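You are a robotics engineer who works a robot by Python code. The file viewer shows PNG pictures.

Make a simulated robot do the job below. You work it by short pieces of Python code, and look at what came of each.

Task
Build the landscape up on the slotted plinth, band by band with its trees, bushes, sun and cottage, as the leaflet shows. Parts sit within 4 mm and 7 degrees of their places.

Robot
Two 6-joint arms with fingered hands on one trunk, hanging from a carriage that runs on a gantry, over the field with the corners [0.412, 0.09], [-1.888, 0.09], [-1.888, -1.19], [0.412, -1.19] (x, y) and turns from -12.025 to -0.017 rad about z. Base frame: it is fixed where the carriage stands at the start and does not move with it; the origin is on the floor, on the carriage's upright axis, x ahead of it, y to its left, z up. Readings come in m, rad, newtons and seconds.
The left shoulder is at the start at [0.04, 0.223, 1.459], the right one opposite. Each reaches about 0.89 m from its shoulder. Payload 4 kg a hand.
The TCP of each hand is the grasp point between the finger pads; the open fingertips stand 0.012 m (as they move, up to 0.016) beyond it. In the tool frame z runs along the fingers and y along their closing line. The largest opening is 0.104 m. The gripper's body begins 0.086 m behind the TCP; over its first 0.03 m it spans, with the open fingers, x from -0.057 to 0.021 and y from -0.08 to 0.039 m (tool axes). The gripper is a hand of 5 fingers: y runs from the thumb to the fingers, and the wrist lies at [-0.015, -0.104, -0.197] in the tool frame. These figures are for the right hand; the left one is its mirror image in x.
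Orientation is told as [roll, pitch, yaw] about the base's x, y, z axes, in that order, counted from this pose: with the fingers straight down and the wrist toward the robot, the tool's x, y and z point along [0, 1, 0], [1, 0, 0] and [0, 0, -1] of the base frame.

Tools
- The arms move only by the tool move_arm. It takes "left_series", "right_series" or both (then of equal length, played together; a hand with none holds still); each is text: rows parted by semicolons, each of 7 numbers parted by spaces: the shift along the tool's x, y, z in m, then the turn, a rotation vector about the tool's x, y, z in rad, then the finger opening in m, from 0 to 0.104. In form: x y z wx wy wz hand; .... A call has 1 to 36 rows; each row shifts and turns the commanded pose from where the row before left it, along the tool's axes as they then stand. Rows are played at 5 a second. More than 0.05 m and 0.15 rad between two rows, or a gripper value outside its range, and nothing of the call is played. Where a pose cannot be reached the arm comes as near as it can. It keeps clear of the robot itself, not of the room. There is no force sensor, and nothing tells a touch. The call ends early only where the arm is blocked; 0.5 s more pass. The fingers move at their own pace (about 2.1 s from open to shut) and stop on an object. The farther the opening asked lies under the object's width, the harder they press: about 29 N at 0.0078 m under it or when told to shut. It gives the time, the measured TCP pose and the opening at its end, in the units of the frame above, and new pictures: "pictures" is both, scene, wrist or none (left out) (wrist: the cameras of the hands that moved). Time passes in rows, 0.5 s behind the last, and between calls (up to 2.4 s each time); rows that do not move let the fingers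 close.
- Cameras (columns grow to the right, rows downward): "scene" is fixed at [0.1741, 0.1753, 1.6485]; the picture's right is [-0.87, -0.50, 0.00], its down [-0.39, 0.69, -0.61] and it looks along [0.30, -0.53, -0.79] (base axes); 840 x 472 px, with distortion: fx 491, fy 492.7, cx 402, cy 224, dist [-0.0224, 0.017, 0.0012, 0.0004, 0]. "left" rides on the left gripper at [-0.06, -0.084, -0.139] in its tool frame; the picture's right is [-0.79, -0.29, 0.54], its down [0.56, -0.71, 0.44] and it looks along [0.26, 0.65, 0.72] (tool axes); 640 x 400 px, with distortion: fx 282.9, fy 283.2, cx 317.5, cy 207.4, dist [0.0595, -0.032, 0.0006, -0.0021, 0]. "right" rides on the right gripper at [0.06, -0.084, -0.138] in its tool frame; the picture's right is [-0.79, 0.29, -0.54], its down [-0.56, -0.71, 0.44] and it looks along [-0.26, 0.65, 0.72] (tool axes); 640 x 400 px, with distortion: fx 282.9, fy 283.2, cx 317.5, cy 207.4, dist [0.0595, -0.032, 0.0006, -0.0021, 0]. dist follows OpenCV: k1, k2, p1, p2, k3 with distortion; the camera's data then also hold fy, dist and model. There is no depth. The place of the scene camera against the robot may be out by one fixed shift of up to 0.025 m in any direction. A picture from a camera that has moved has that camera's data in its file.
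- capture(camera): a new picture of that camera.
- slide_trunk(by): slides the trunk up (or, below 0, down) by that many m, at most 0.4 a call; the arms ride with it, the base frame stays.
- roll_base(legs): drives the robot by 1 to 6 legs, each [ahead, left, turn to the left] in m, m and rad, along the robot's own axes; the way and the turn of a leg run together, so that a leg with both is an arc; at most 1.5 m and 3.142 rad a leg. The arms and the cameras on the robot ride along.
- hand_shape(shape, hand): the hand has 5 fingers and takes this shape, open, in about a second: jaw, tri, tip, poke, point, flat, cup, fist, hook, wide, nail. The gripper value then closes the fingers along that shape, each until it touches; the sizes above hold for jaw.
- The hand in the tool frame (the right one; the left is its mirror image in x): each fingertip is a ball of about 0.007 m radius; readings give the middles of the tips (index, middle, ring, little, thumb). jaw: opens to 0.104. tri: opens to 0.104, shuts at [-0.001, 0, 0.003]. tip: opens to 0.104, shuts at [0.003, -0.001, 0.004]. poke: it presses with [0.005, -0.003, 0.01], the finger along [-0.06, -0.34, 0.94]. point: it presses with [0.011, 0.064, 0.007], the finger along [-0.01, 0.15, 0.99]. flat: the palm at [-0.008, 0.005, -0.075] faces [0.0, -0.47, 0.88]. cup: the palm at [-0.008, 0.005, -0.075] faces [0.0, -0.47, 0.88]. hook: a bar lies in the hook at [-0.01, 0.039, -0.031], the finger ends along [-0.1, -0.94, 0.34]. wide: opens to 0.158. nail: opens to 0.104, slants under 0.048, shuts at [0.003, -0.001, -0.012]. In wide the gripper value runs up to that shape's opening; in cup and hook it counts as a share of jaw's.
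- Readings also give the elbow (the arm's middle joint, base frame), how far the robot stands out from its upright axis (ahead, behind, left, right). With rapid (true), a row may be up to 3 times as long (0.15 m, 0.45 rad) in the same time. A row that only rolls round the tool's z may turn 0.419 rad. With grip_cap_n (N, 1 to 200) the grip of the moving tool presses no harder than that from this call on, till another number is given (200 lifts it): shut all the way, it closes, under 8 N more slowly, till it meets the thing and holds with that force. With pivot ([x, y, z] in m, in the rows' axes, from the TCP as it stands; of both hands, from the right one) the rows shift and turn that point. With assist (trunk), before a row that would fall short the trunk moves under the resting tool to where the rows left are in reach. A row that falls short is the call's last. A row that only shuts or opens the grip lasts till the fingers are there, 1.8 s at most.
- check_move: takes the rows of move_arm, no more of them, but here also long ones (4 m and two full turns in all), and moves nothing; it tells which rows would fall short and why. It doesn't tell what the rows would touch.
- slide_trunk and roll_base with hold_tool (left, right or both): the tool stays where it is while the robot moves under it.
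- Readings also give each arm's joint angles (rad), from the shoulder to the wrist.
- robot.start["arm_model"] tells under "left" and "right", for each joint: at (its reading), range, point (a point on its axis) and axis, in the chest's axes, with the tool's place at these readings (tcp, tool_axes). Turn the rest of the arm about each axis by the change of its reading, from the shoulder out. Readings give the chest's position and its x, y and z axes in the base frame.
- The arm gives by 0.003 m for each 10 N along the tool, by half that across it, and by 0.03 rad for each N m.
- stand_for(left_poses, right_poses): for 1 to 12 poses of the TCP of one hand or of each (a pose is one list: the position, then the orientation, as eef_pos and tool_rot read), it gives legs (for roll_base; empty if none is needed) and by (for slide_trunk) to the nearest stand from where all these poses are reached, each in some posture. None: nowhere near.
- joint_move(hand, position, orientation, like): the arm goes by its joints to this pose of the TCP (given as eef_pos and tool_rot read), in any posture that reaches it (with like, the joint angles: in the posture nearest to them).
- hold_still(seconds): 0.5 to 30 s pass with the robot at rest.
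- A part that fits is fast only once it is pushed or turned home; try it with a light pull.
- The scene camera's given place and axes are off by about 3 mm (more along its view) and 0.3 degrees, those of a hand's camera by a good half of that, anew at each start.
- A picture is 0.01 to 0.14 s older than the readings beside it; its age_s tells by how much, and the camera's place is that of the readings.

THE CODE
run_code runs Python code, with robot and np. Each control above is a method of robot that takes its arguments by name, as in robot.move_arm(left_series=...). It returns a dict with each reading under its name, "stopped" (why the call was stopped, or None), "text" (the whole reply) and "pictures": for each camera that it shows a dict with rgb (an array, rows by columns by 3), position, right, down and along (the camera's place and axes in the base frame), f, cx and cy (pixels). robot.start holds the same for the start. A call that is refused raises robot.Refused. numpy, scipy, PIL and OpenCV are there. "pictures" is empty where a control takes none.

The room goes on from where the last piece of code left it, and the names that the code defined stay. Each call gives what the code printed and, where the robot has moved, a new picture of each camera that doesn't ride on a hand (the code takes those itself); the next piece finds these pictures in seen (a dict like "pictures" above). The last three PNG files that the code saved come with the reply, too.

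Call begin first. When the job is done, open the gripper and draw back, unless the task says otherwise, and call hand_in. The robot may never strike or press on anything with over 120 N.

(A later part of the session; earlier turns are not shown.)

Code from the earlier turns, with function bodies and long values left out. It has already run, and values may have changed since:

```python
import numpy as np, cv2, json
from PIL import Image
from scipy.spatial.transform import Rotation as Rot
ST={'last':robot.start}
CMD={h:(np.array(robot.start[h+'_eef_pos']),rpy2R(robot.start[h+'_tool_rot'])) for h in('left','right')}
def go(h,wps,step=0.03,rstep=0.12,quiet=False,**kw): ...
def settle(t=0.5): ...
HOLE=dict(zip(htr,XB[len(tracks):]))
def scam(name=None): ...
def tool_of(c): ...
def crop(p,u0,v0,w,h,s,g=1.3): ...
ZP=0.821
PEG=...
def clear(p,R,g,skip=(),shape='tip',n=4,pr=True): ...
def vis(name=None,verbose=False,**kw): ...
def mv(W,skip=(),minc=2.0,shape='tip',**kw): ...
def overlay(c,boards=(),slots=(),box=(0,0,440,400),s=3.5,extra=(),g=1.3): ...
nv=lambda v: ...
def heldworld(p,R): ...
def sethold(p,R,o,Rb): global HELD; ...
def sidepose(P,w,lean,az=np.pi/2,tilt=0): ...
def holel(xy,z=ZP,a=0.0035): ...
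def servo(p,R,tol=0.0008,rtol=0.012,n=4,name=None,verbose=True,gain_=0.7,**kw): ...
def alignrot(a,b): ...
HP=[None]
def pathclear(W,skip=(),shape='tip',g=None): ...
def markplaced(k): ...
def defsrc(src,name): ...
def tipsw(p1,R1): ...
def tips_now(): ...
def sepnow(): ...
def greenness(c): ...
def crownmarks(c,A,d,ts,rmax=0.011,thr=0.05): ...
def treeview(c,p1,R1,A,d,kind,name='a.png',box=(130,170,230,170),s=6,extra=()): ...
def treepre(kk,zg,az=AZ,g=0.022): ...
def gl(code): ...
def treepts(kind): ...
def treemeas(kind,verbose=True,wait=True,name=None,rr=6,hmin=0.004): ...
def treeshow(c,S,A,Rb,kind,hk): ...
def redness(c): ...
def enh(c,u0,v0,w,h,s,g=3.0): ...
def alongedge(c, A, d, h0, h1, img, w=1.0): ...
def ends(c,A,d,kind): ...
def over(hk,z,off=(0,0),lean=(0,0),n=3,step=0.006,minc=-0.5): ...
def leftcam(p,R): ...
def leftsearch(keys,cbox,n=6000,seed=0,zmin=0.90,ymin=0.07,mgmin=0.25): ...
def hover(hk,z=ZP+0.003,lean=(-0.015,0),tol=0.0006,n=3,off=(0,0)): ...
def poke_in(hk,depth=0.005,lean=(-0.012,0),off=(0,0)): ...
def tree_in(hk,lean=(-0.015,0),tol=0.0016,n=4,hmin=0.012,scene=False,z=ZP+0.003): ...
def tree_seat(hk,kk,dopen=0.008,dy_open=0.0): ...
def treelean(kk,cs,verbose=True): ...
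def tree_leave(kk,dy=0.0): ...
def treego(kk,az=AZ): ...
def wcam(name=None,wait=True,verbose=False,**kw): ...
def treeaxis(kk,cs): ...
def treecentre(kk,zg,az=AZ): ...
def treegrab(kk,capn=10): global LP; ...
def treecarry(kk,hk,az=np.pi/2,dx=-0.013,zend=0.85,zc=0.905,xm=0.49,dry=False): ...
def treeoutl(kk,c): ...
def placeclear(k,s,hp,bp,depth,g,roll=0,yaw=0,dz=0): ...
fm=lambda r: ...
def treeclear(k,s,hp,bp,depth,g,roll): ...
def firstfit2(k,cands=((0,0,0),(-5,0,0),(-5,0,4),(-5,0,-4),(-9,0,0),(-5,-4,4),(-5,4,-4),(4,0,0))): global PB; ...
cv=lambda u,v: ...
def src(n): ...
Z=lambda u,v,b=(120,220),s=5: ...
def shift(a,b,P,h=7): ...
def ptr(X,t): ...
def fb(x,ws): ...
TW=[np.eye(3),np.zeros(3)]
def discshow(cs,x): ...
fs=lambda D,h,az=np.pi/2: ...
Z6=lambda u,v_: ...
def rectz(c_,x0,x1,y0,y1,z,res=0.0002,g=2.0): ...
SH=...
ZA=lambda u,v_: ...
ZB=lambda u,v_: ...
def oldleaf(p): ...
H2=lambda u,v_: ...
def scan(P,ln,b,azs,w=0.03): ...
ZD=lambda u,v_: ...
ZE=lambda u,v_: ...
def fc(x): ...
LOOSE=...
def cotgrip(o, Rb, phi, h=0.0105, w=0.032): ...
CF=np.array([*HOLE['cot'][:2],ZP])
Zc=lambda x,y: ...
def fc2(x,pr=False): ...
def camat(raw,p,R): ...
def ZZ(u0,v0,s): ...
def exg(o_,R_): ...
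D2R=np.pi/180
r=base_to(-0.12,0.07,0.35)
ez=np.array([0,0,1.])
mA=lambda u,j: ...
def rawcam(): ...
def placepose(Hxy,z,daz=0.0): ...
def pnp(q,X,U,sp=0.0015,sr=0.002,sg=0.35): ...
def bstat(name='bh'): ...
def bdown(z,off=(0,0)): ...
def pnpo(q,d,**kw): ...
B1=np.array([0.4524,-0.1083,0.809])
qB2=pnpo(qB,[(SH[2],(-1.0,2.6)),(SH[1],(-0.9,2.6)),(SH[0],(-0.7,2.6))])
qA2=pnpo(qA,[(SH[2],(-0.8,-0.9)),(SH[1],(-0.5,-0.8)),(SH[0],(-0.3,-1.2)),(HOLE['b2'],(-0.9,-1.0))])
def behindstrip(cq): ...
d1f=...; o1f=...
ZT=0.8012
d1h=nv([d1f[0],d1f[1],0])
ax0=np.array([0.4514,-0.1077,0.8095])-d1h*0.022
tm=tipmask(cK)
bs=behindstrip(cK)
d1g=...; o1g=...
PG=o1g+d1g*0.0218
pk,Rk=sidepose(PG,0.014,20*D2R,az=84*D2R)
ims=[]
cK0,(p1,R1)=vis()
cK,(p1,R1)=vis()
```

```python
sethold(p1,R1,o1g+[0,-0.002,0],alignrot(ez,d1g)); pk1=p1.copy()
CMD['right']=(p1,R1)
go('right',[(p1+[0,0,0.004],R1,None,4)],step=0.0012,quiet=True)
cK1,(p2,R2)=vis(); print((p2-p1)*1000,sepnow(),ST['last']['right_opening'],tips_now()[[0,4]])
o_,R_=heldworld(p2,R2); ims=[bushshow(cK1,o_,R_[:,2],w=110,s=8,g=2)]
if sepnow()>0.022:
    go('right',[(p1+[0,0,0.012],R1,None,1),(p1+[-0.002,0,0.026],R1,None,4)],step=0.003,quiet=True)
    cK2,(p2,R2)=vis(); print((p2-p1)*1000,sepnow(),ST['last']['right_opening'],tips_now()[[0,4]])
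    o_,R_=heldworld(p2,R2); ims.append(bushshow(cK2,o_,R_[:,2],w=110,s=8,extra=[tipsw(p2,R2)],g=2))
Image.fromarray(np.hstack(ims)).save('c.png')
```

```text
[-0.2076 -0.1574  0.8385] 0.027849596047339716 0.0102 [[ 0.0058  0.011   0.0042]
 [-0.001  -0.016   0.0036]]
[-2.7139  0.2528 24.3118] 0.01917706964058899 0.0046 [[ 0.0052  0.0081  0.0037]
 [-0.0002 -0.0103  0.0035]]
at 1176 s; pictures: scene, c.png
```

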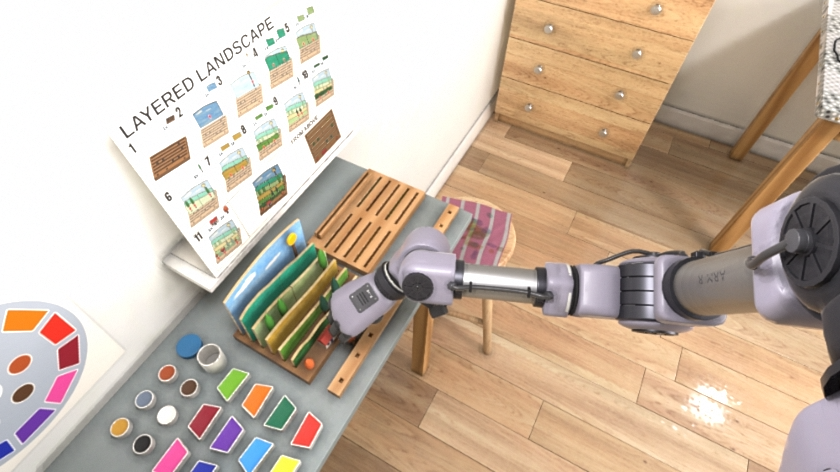

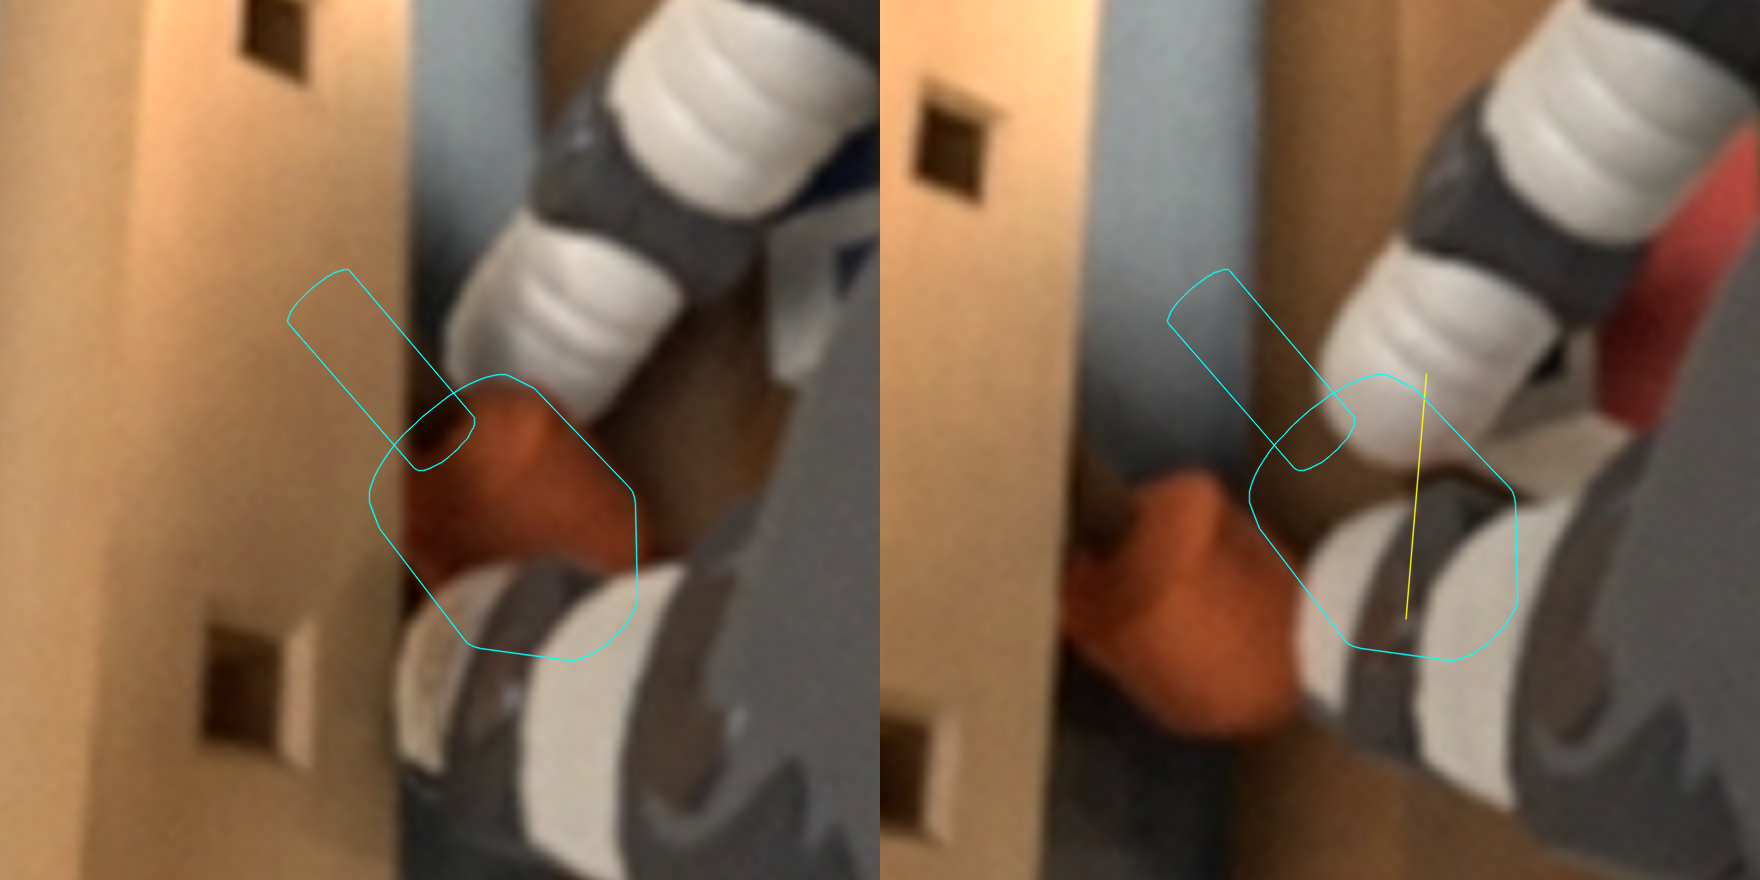

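```python
CMD['right']=(p2,R2); HP[0]=None
go('right',[(p2+[-0.003,0,0.012],R2,None,1),(p2+[-0.008,-0.003,0.03],R2,0.022,3)],step=0.008,quiet=True)
cS,(p1,R1)=vis('slip',verbose=True); CMD['right']=(p1,R1)
o1h,d1h_,cc,eds=bushfit([cS],o1g+[0,-0.002,0],d1g,so=(0.002,0.003,0.0005),sd=0.1,sc=1e-5,masks=[behindstrip(cS)],extra=lambda o,d:[((o+d*0.022)[2]-0.8084)/0.0004,(d[2]-0.065)/0.02])
print('crown',o1h+d1h_*0.022,np.degrees(np.arctan2(d1h_[1],d1h_[0])))
L_=[np.array([[0.4635,y,ZP] for y in np.linspace(-0.2225,-0.0025,12)]),np.array([[0.4635,y,ZT] for y in np.linspace(-0.2225,-0.0025,12)])]+cotlines(CF+[0,0,0.001],np.eye(3))+holel(HOLE['b2'],a=0.0042)
Image.fromarray(np.hstack([overlay(qB2,box=(190,150,170,250),s=4.5,extra=L_,g=1.6),overlay(cS,box=(190,150,170,250),s=4.5,extra=L_,g=1.6)])).save('b.png')
Image.fromarray(bushshow(cS,o1h,d1h_,eds[0],w=100,s=9,g=2)).save('c.png'); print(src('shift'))
```

```text
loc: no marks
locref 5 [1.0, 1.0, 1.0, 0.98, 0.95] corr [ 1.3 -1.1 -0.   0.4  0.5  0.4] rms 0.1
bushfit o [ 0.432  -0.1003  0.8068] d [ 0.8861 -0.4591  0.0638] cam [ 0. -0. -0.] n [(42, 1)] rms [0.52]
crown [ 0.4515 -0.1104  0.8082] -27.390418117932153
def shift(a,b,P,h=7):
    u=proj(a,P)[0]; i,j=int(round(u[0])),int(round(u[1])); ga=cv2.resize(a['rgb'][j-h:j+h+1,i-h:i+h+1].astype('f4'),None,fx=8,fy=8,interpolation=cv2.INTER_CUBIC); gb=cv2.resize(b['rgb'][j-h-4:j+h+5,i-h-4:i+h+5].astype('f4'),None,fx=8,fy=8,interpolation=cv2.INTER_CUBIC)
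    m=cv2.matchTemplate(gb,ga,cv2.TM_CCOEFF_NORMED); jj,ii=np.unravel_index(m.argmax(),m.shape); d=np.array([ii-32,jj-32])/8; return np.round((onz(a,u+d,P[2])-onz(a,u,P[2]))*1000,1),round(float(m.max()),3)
at 1178 s; pictures: scene, b.png, c.png
```

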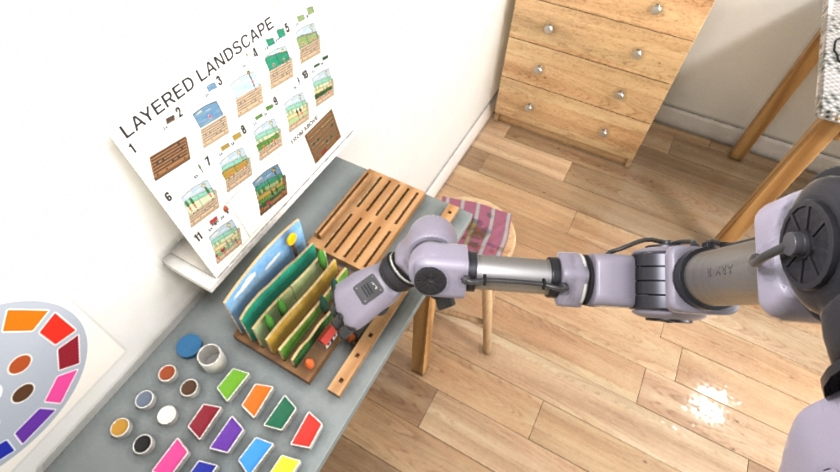

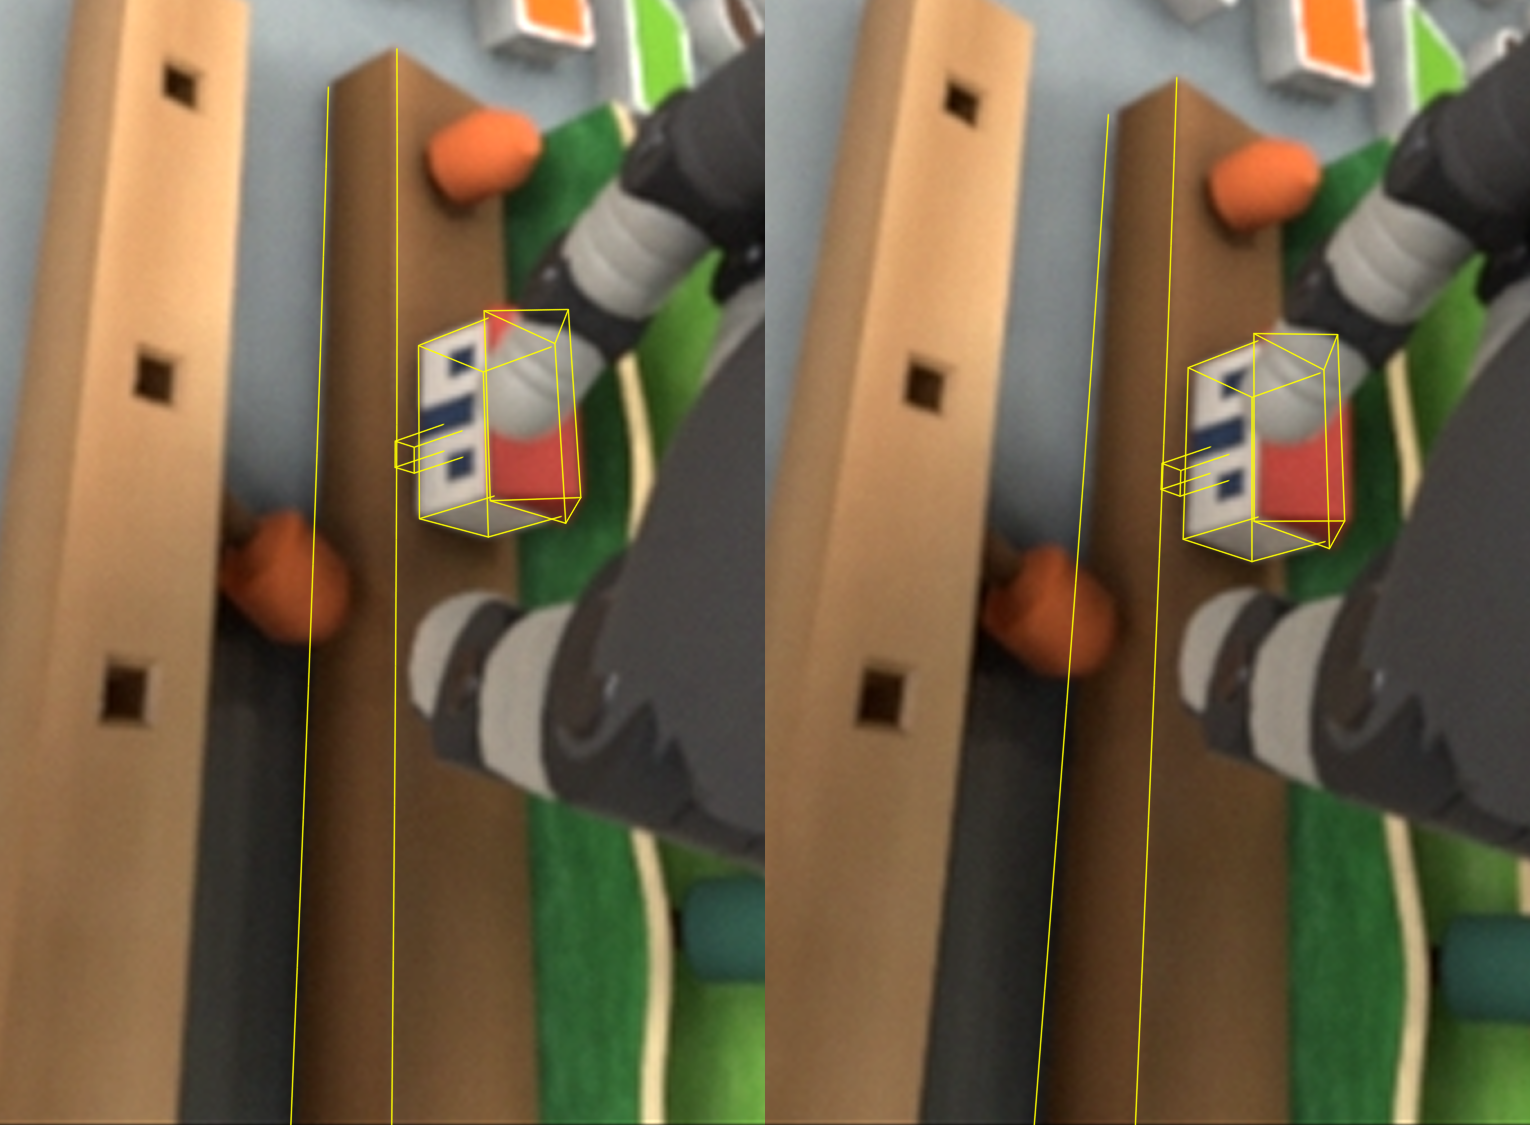

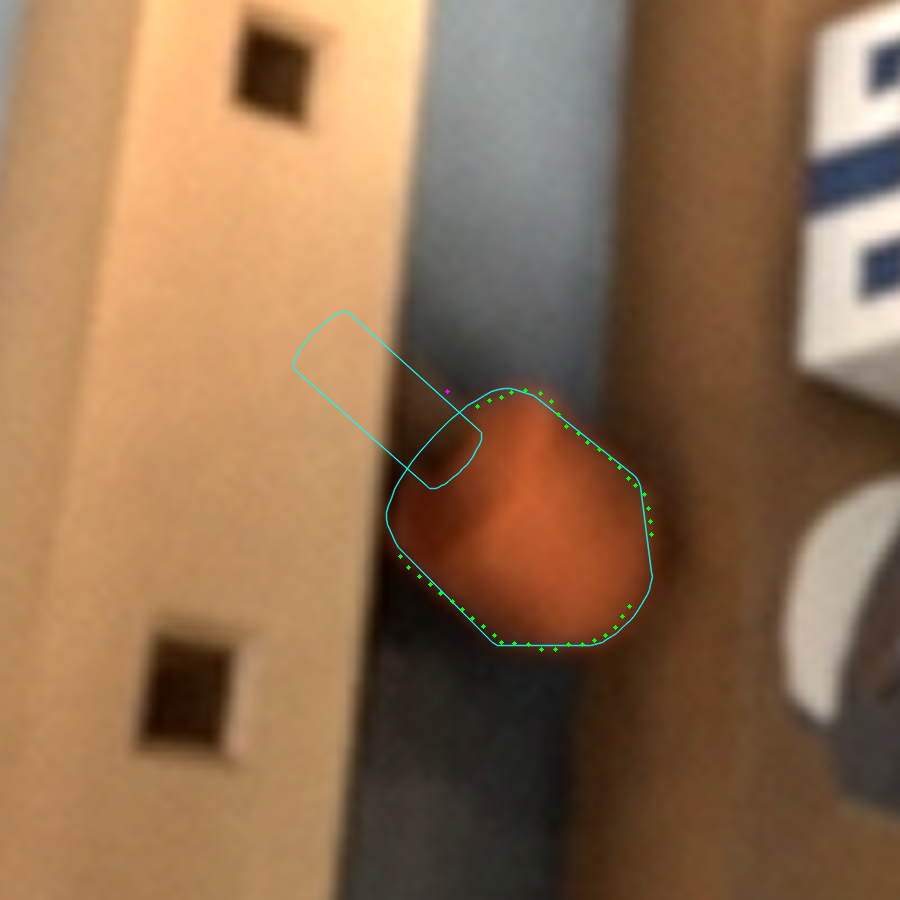

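```python
found={}
def scanv(n,v,dep=0):
    if isinstance(v,dict):
        if 'rgb' in v and hasattr(v['rgb'],'shape') and v['rgb'].shape[:2]==(472,840): found[n]=v
        elif dep<2:
            for a,b in list(v.items())[:200]: scanv(n+'/'+str(a),b,dep+1)
    elif isinstance(v,(list,tuple)) and dep<2 and len(v)<30:
        for i,b in enumerate(v): scanv(n+'/%d'%i,b,dep+1)
for n,v in list(globals().items()):
    if not n.startswith('_') and n not in('g_','found'): scanv(n,v)
print(list(found)); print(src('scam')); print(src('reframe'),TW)
SN=scam(); SCN={'slip':SN}
```

```text
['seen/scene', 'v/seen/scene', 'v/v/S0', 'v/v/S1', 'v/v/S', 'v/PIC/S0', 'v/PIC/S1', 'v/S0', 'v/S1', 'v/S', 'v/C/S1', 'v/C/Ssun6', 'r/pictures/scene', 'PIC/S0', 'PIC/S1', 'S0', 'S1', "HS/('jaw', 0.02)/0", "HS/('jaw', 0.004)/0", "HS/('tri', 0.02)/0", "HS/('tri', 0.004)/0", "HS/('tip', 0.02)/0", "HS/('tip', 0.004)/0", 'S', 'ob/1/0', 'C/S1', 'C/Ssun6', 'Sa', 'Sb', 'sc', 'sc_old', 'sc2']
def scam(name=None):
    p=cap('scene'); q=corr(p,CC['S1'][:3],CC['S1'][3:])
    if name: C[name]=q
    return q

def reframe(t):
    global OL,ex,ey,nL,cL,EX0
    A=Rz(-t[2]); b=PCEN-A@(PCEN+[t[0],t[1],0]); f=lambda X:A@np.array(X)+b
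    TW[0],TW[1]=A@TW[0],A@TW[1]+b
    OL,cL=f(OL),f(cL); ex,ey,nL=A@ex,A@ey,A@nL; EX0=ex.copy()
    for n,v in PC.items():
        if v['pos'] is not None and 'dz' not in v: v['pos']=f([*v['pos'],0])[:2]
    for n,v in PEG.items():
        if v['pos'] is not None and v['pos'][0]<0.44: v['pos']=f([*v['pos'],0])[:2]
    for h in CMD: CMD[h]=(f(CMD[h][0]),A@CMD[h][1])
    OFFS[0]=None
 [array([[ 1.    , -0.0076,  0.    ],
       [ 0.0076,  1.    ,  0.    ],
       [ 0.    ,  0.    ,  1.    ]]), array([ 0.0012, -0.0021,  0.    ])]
at 1178 s; pictures: none, as the robot has not moved
```

```python
old=r['pictures']['scene']; old=dict(SN,rgb=old['rgb'])
for n,P_ in (('plinth FL',[0.4635,-0.0025,ZP]),('plinth left',[0.55,-0.0025,ZP]),('plinth BL',[0.632,-0.0025,ZP]),('sun',[0.6082,-0.1735,0.93]),('strip h0',SH[0]),('strip end',[0.418,-0.0095,0.817]),('strip far',[0.421,-0.44,0.817]),('cottage',CF+[0,0,0.02]),('pan',[0.4869,0.0362,0.815]),('pan2',[0.435,0.0374,0.815]),('rack',[0.64,-0.47,0.821])):
    print(n,shift(old,SN,np.array(P_)))
Image.fromarray(np.hstack([crop(old,210,200,200,210,4.5,g=1),crop(SN,210,200,200,210,4.5,g=1)])).save('b.png')
```

```text
plinth FL (array([1.6, 0.4, 0. ]), 0.977)
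plinth left (array([0.9, 0.3, 0. ]), 0.992)
plinth BL (array([ 1.3, -0.1,  0. ]), 0.994)
sun (array([ 0.9, -0.1,  0. ]), 0.993)
strip h0 (array([0., 0., 0.]), 0.995)
strip end (array([0., 0., 0.]), 0.998)
strip far (array([-0.2, -0.9,  0. ]), 0.676)
cottage (array([1.3, 0.8, 0. ]), 0.975)
pan (array([0., 0., 0.]), 0.996)
pan2 (array([0., 0., 0.]), 0.998)
rack (array([0., 0., 0.]), 0.999)
at 1178 s; pictures: b.png
```

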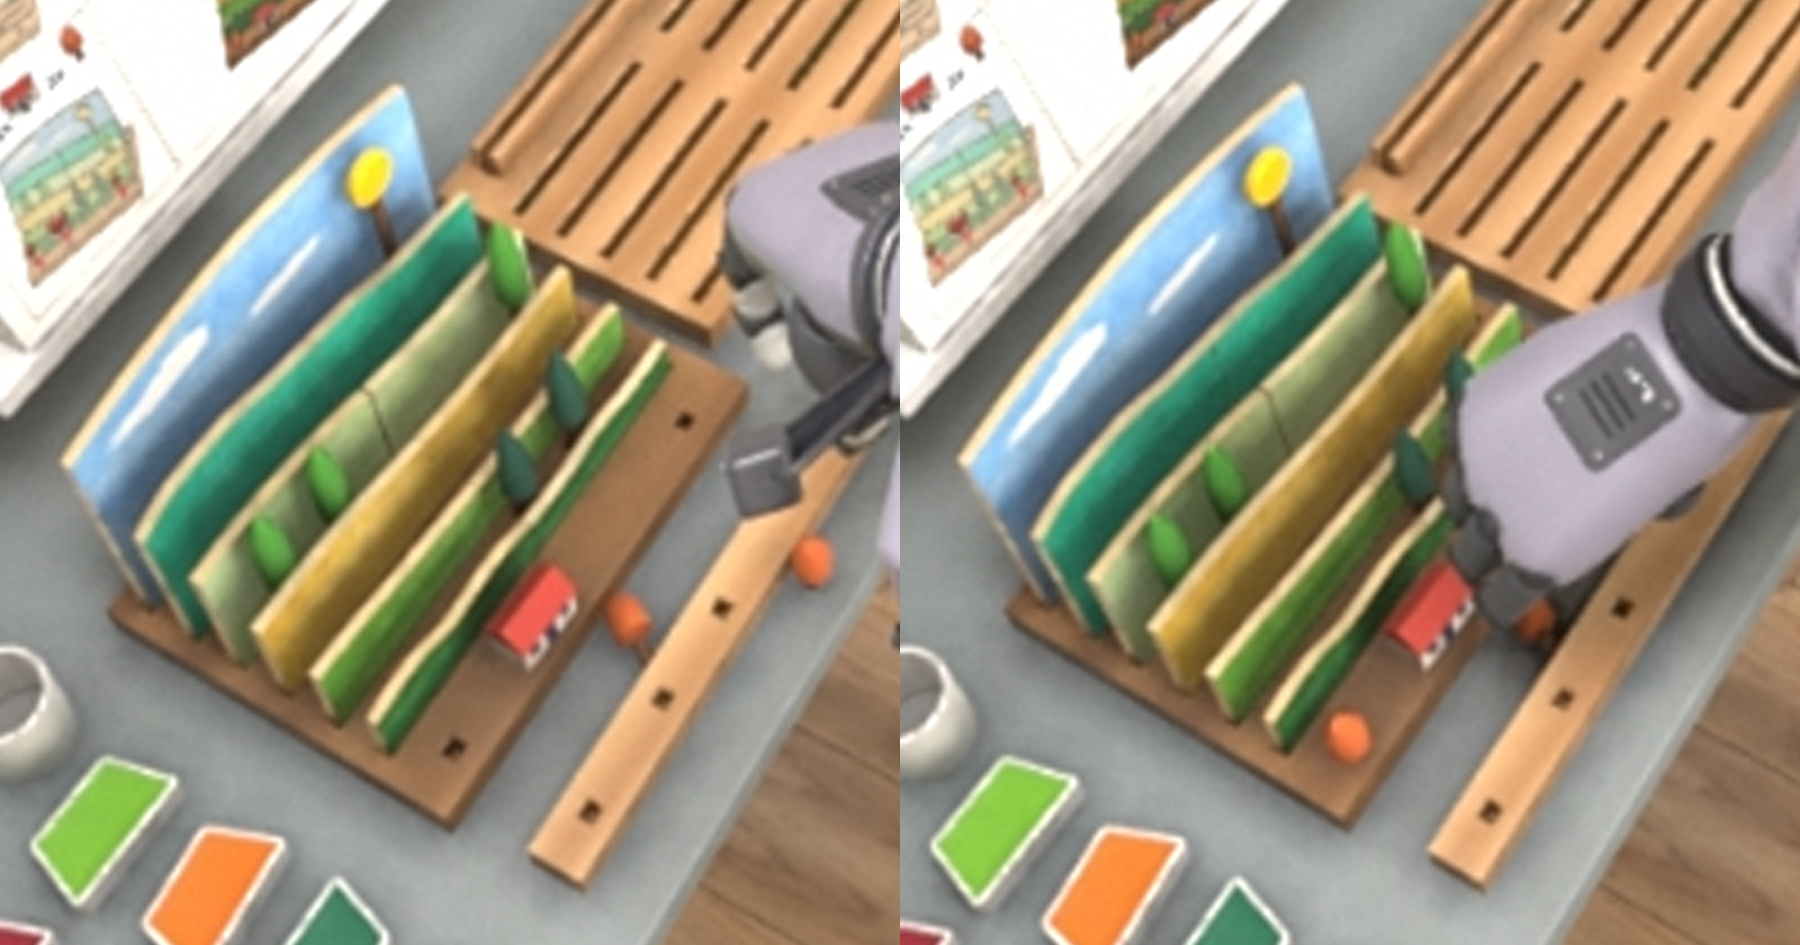

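```python
PSH=np.array([0.0012,0.0003,0.])
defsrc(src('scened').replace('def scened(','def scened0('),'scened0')
defsrc('''def scened(P,skip=()):
    A=scened0(P,skip); B=scened0(P-PSH,skip) if np.abs(PSH).max()>0 else A
    return {k:(A[k] if k in ('table','pans','pot','rack','strip','ledge','leaflet','bush1') else B[k]) for k in A}''','scened')
LOOSE['bush1']=(o1h,d1h_); print(PEG['d1']['pos'],PEG['d2']['pos'])
for tl in (0,5*D2R,-5*D2R):
    p_,R_=sidepose((0,0,0),0.014,20*D2R,az=80*D2R,tilt=tl); print(tl,p_+np.array([[0.0058,0.011,0.0037],[-0.0003,-0.0135,0.0032]])@R_.T)
res=[]
for az in (66,70,74,78,82,-120,-115,-110,-105):
  for ln in ((8,11,14,17,20,23) if az>0 else (-30,-25,-20,-15,-10,-5,0)):
   for tl in (5,10):
    for h in (0.019,0.020,0.021,0.022,0.023,0.024):
        P_=o1h+d1h_*h; P_[2]=0.8103+(0.0008 if tl==10 else 0)
        p_,R_=sidepose(P_,0.014,ln*D2R,az=az*D2R,tilt=tl*D2R)
        cl=min(clear(p_,R_,0.020,skip=('bush1','table'),pr=False)[0],clear(p_,R_,0.011,skip=('bush1','table'),pr=False)[0])
        res.append((cl[0],az,ln,tl,h,cl[1:]))
for az in (66,70,74,78,82,-120,-115,-110,-105):
    print(sorted([r_ for r_ in res if r_[1]==az],reverse=True)[:3])
```

```text
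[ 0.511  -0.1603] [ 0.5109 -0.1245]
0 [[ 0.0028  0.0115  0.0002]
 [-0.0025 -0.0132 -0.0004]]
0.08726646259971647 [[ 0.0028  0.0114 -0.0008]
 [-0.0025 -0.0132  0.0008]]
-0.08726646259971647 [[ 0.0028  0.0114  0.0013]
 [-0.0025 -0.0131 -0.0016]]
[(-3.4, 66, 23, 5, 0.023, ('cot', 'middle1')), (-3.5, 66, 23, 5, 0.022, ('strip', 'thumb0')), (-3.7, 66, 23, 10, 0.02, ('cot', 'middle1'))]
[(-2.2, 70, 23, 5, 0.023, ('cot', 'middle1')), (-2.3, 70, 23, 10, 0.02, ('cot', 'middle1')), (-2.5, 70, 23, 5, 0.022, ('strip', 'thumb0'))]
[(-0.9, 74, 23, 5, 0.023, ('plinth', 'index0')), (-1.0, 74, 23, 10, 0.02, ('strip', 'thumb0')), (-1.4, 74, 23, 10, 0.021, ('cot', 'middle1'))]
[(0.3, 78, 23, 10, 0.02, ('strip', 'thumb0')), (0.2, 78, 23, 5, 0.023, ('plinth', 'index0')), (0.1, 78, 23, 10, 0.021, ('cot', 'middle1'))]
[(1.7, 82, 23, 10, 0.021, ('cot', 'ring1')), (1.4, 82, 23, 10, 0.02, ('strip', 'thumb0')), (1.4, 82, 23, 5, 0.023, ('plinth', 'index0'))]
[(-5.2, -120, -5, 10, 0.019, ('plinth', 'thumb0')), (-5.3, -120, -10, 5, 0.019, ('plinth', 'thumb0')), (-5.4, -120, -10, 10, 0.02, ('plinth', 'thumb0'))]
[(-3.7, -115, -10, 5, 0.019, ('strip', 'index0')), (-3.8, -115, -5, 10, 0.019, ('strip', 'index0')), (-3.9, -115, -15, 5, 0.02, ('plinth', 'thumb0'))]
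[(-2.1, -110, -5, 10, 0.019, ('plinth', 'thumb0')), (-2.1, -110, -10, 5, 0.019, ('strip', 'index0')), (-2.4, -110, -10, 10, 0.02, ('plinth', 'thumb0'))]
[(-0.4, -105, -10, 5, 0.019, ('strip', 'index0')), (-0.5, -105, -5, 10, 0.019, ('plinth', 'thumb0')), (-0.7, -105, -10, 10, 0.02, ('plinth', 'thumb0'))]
at 1178 s; pictures: none, as the robot has not moved
```

```python
PG=o1h+d1h_*0.0225; PG[2]=0.8105; pk,Rk=sidepose(PG,0.014,22*D2R,az=80*D2R,tilt=6*D2R); print(PG)
clear(pk,Rk,0.0205,n=6)
mv([(pk+[-0.002,0,0.03],Rk,0.0205,2)],minc=3,step=0.01,quiet=True)
cK=servo(pk+[0,0,0.012],Rk,tol=0.0007,n=3,step=0.006); p1,R1=tool_of(cK); print(cK.get('ny'),sepnow(),tipsw(p1,R1))
ims=[]
for dz in (0.005,0.0005):
    c_,(p1,R1)=vis(); CMD['right']=(p1,R1)
    go('right',[(pk+[0,0,dz],Rk,None,4)],step=0.003,quiet=True); cK,(p1,R1)=vis(); print('err',np.round((p1-pk-[0,0,dz])*1000,1),cK.get('ny'),tips_now()[[0,4]],tipsw(p1,R1))
    ims.append(bushshow(cK,o1h,d1h_,w=110,s=8,extra=[tipsw(p1,R1)]+holel(SH[1],z=0.817,a=0.0042)+holel(SH[2],z=0.817,a=0.0042),g=2))
    if np.linalg.norm(p1-pk-[0,0,dz])>0.002: break
Image.fromarray(np.hstack(ims)).save('c.png')
```

```text
[ 0.452  -0.1106  0.8105]
[(0.7, 'cot', 'middle1'), (0.9, 'table', 'index0'), (1.1, 'plinth', 'index0'), (1.4, 'strip', 'thumb0'), (2.2, 'bush1', 'index0'), (19.4, 'dgL', 'ring1')]
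path clearance (6.3, 'cot', 'index0')
 servo 0 err mm [ 0.9  0.4 -0. ] mrad [-1.4  1.   2.9]
 servo 1 err mm [ 0.1 -0.1 -0.1] mrad [-1.7  0.5  2.6]
5 0.03565865953734099 [[ 0.4561 -0.0938  0.8212]
 [ 0.4477 -0.1283  0.824 ]]
err [ 0.  -0.2  0.5] 5 [[ 0.007   0.0166  0.0036]
 [-0.0007 -0.0182  0.0025]] [[ 0.456  -0.0938  0.8148]
 [ 0.4476 -0.1284  0.8176]]
err [ 0.1 -0.5  0.2] 5 [[ 0.0071  0.0162  0.0044]
 [-0.0007 -0.0182  0.0025]] [[ 0.4562 -0.0946  0.8093]
 [ 0.4476 -0.1286  0.8129]]
at 1186 s; pictures: scene, c.png
```

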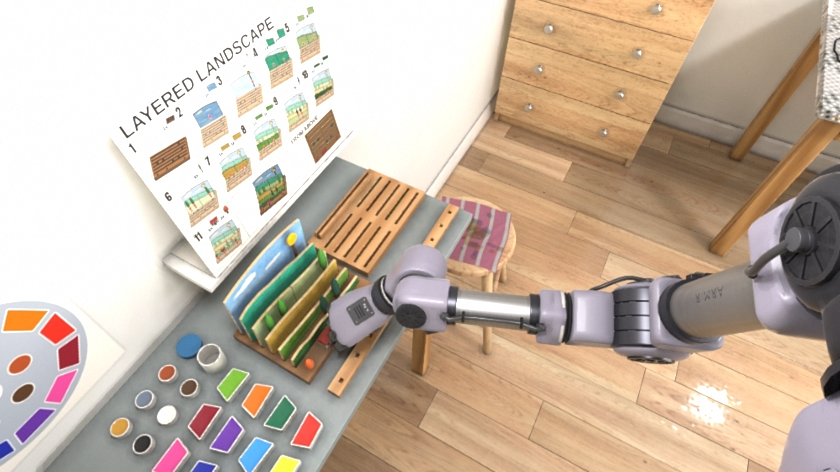

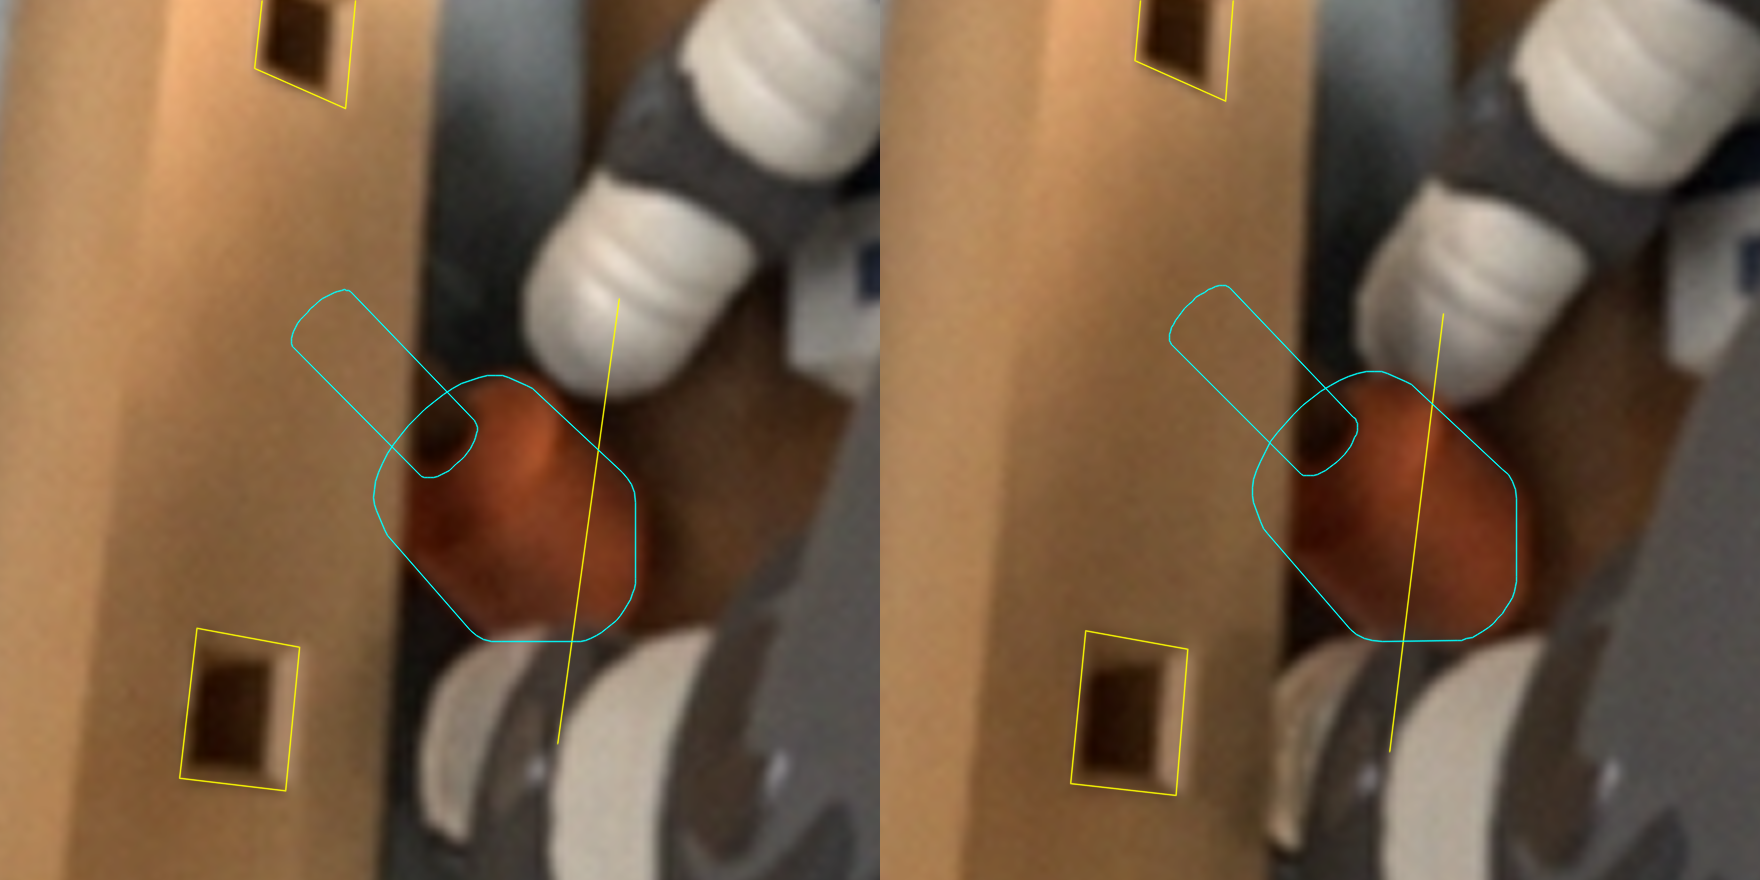

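```python
CMD['right']=(p1,R1); T=tipsw(p1,R1)
axr=nv(np.cross(T[0]-T[1],ez)); Q=Rot.from_rotvec(axr*2*D2R).as_matrix()
print((T[0]+Q@(T[1]-T[0]))-T[1])
if (Q@(T[1]-T[0]))[2]>(T[1]-T[0])[2]: Q=Q.T
pn=T[0]+Q@(p1-T[0]); Rn=Q@R1
go('right',[(pn,Rn,None,1),(pn+[0,-0.0062,0],Rn,None,4)],step=0.0012,quiet=True)
cK,(p1,R1)=vis(); print('lag',np.round((p1-CMD['right'][0])*1000,1),cK.get('ny'),tips_now()[[0,4]],tipsw(p1,R1))
tm=tipmask(cK); bs=behindstrip(cK)
o1i,d1i,cc,eds=bushfit([cK],o1h+[0,-0.003,0],d1h_,so=(0.001,0.003,0.0005),sd=0.1,sc=1e-5,masks=[lambda u,j:tm(u,j) or bs(u,j)],extra=lambda o,d:[((o+d*0.022)[2]-0.8086)/0.0004,(d[2]-0.065)/0.02])
print('crown',o1i+d1i*0.022,np.degrees(np.arctan2(d1i[1],d1i[0])))
Image.fromarray(np.hstack([bushshow(cK,o1h,d1h_,w=110,s=8,g=2),bushshow(cK,o1i,d1i,eds[0],w=110,s=8,extra=[tipsw(p1,R1)],g=2)])).save('c.png')
S2=scam(); print([shift(SN,S2,np.array(P_))[0] for P_ in ([0.4635,-0.0025,ZP],[0.55,-0.0025,ZP],[0.6082,-0.1735,0.93])])
```

```text
[-0.     -0.0001 -0.0012]
lag [-0.6 -0.3  0.2] 5 [[ 0.0071  0.0168  0.004 ]
 [-0.0003 -0.0187  0.0034]] [[ 0.4558 -0.1004  0.8099]
 [ 0.4468 -0.1355  0.8108]]
bushfit o [ 0.435  -0.1007  0.8072] d [ 0.7603 -0.6469  0.0586] cam [-0. -0. -0.] n [(8, 1)] rms [0.48]
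crown [ 0.4517 -0.1149  0.8085] -40.39536362579405
[array([0., 0., 0.]), array([0., 0., 0.]), array([0., 0., 0.])]
at 1189 s; pictures: scene, c.png
```

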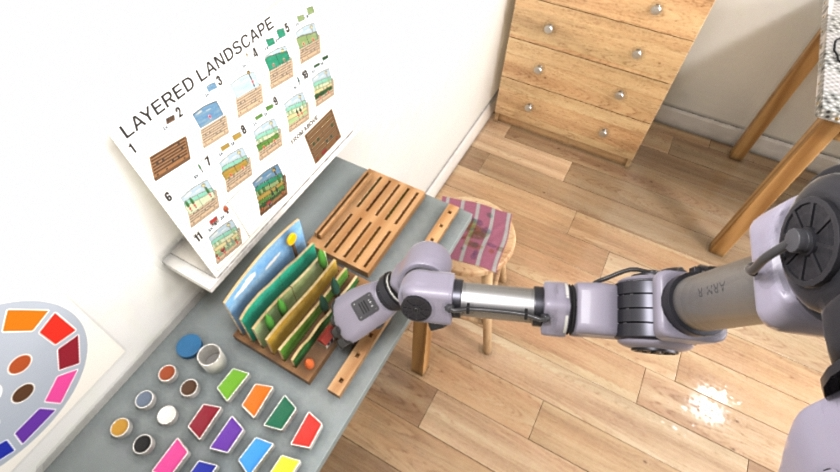

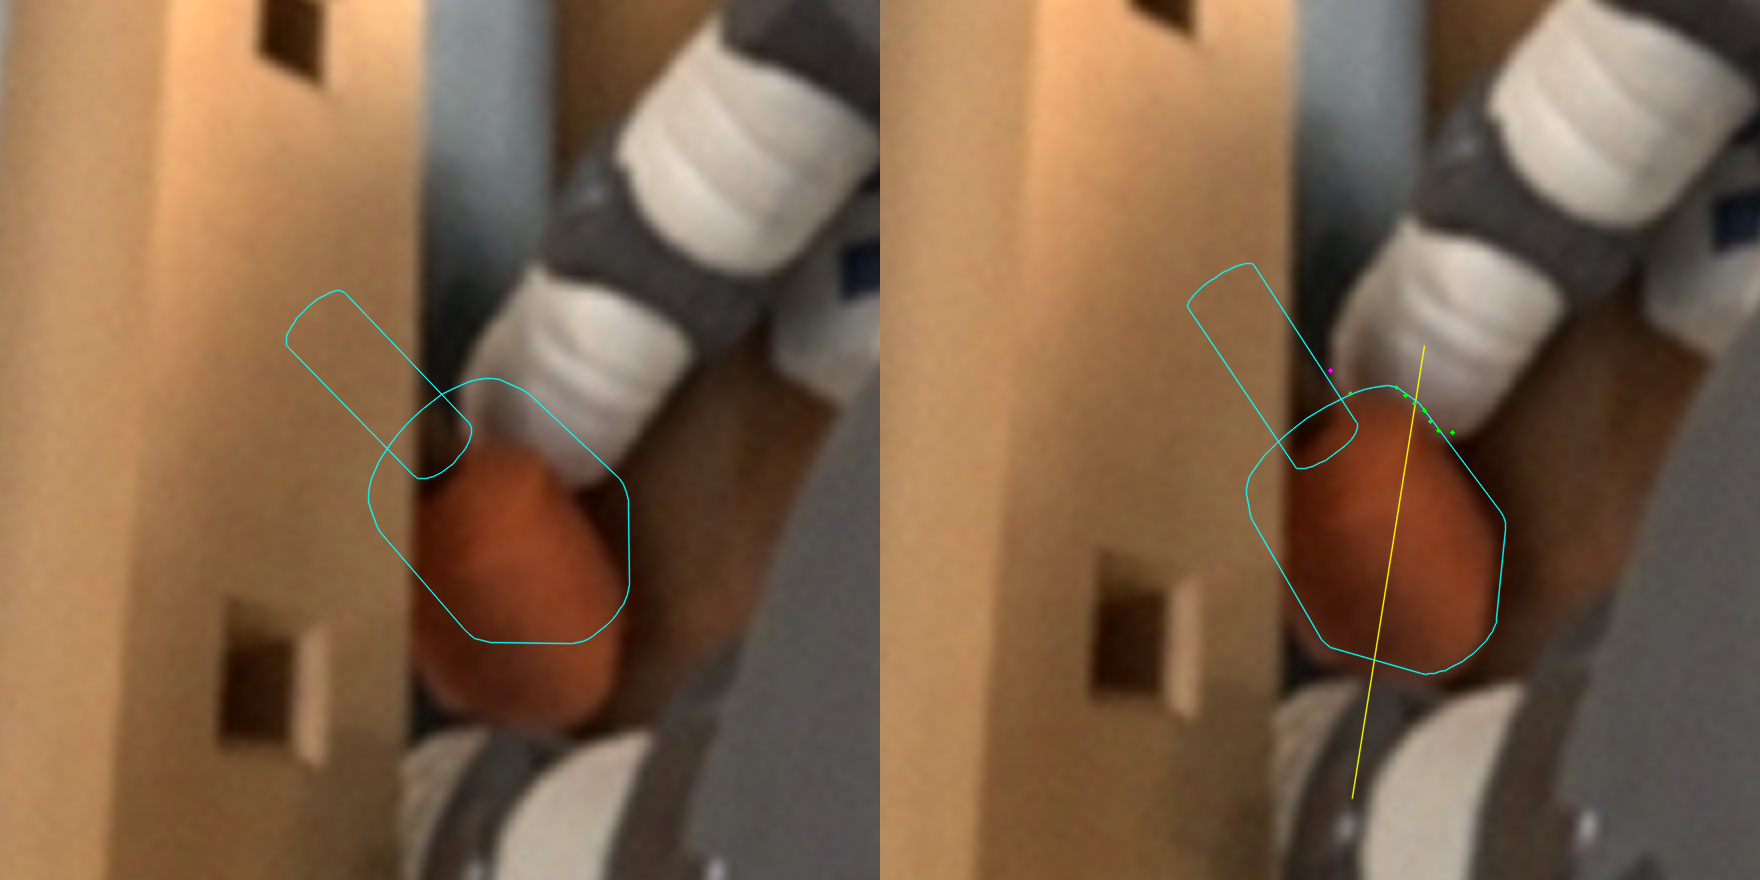

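```python
CMD['right']=(p1,R1); LOOSE['bush1']=(o1i,d1i)
go('right',[(p1+[0.0003,0.0028,0],R1,None,3)],step=0.0015,quiet=True)
go('right',[(None,None,0.004,12)],quiet=True,grip_cap_n=5); settle(1.5)
cK,(p1,R1)=vis(); print('lag',np.round((p1-CMD['right'][0])*1000,1),sepnow(),ST['last']['right_opening'],tips_now()[[0,4]],tipsw(p1,R1))
Image.fromarray(bushshow(cK,o1i,d1i,w=110,s=8,extra=[tipsw(p1,R1)],g=2)).save('c.png')
S2=scam(); print([shift(SN,S2,np.array(P_))[0] for P_ in ([0.4635,-0.0025,ZP],[0.55,-0.0025,ZP],[0.6082,-0.1735,0.93])])
```

```text
lag [-0.3  0.6  0.5] 0.028193970986719837 0.0102 [[ 0.0077  0.0125  0.0053]
 [-0.0003 -0.0144  0.0026]] [[ 0.454  -0.1008  0.8086]
 [ 0.4483 -0.1282  0.8123]]
[array([0., 0., 0.]), array([0., 0., 0.]), array([0., 0., 0.])]
at 1194 s; pictures: scene, c.png
```

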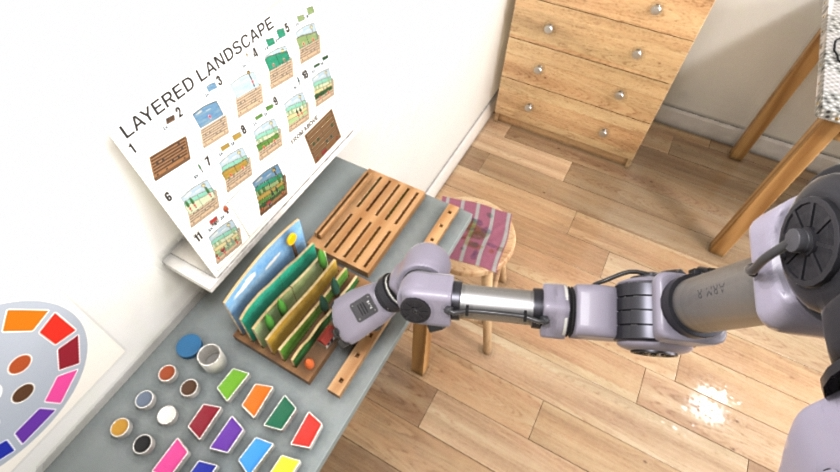

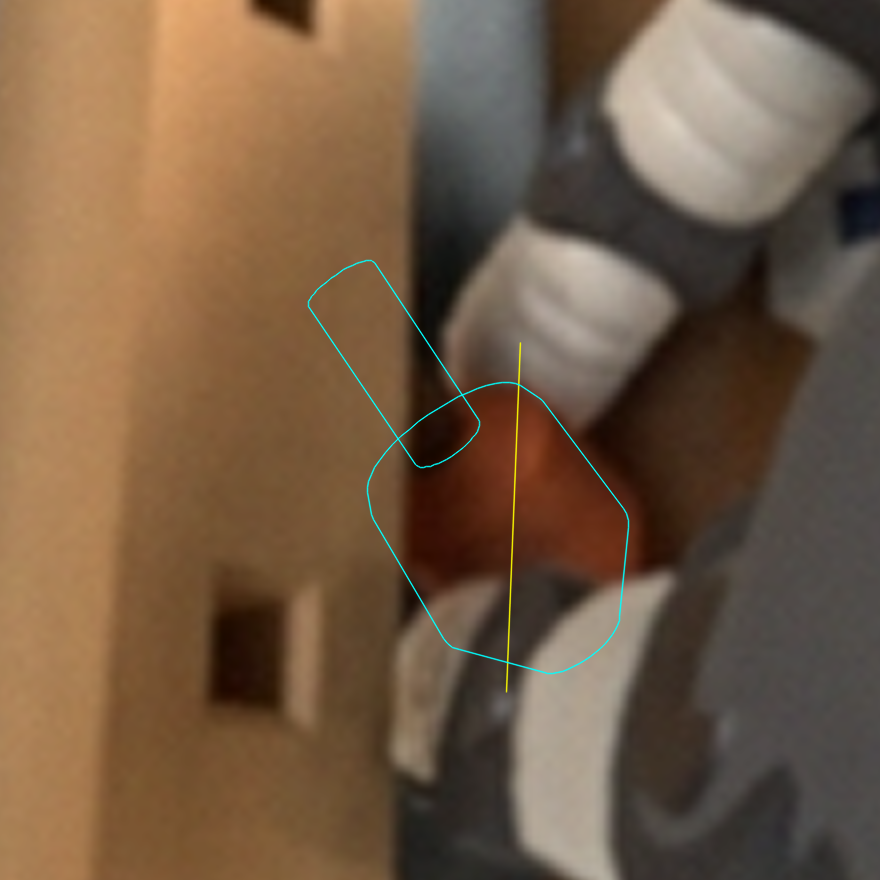

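```python
pk1=p1.copy(); CMD['right']=(p1,R1); ims=[crop(cK,270,215,100,110,6,g=2)]
for d_ in ((0,-0.003,0.002),(0,-0.008,0.007)):
    go('right',[(pk1+d_,R1,None,4)],step=0.001,quiet=True)
    cK1,(p2,R2)=vis(); print('moved',np.round((p2-pk1)*1000,1),sepnow(),ST['last']['right_opening'],tips_now()[[0,4]])
    ims.append(crop(cK1,270,215,100,110,6,g=2))
    if sepnow()<0.022: break
Image.fromarray(np.hstack(ims)).save('c.png')
S2=scam(); print([shift(SN,S2,np.array(P_))[0] for P_ in ([0.4635,-0.0025,ZP],[0.55,-0.0025,ZP],[0.6082,-0.1735,0.93])])
```

```text
moved [ 0.1 -2.9  1.7] 0.028193970986719837 0.0103 [[ 0.0077  0.0125  0.0053]
 [-0.0003 -0.0144  0.0026]]
moved [ 0.3 -7.3  6.3] 0.027381197928505612 0.0103 [[ 0.0077  0.0125  0.0053]
 [ 0.     -0.0137  0.0033]]
[array([0., 0., 0.]), array([0., 0., 0.]), array([0., 0., 0.])]
at 1198 s; pictures: scene, c.png
```

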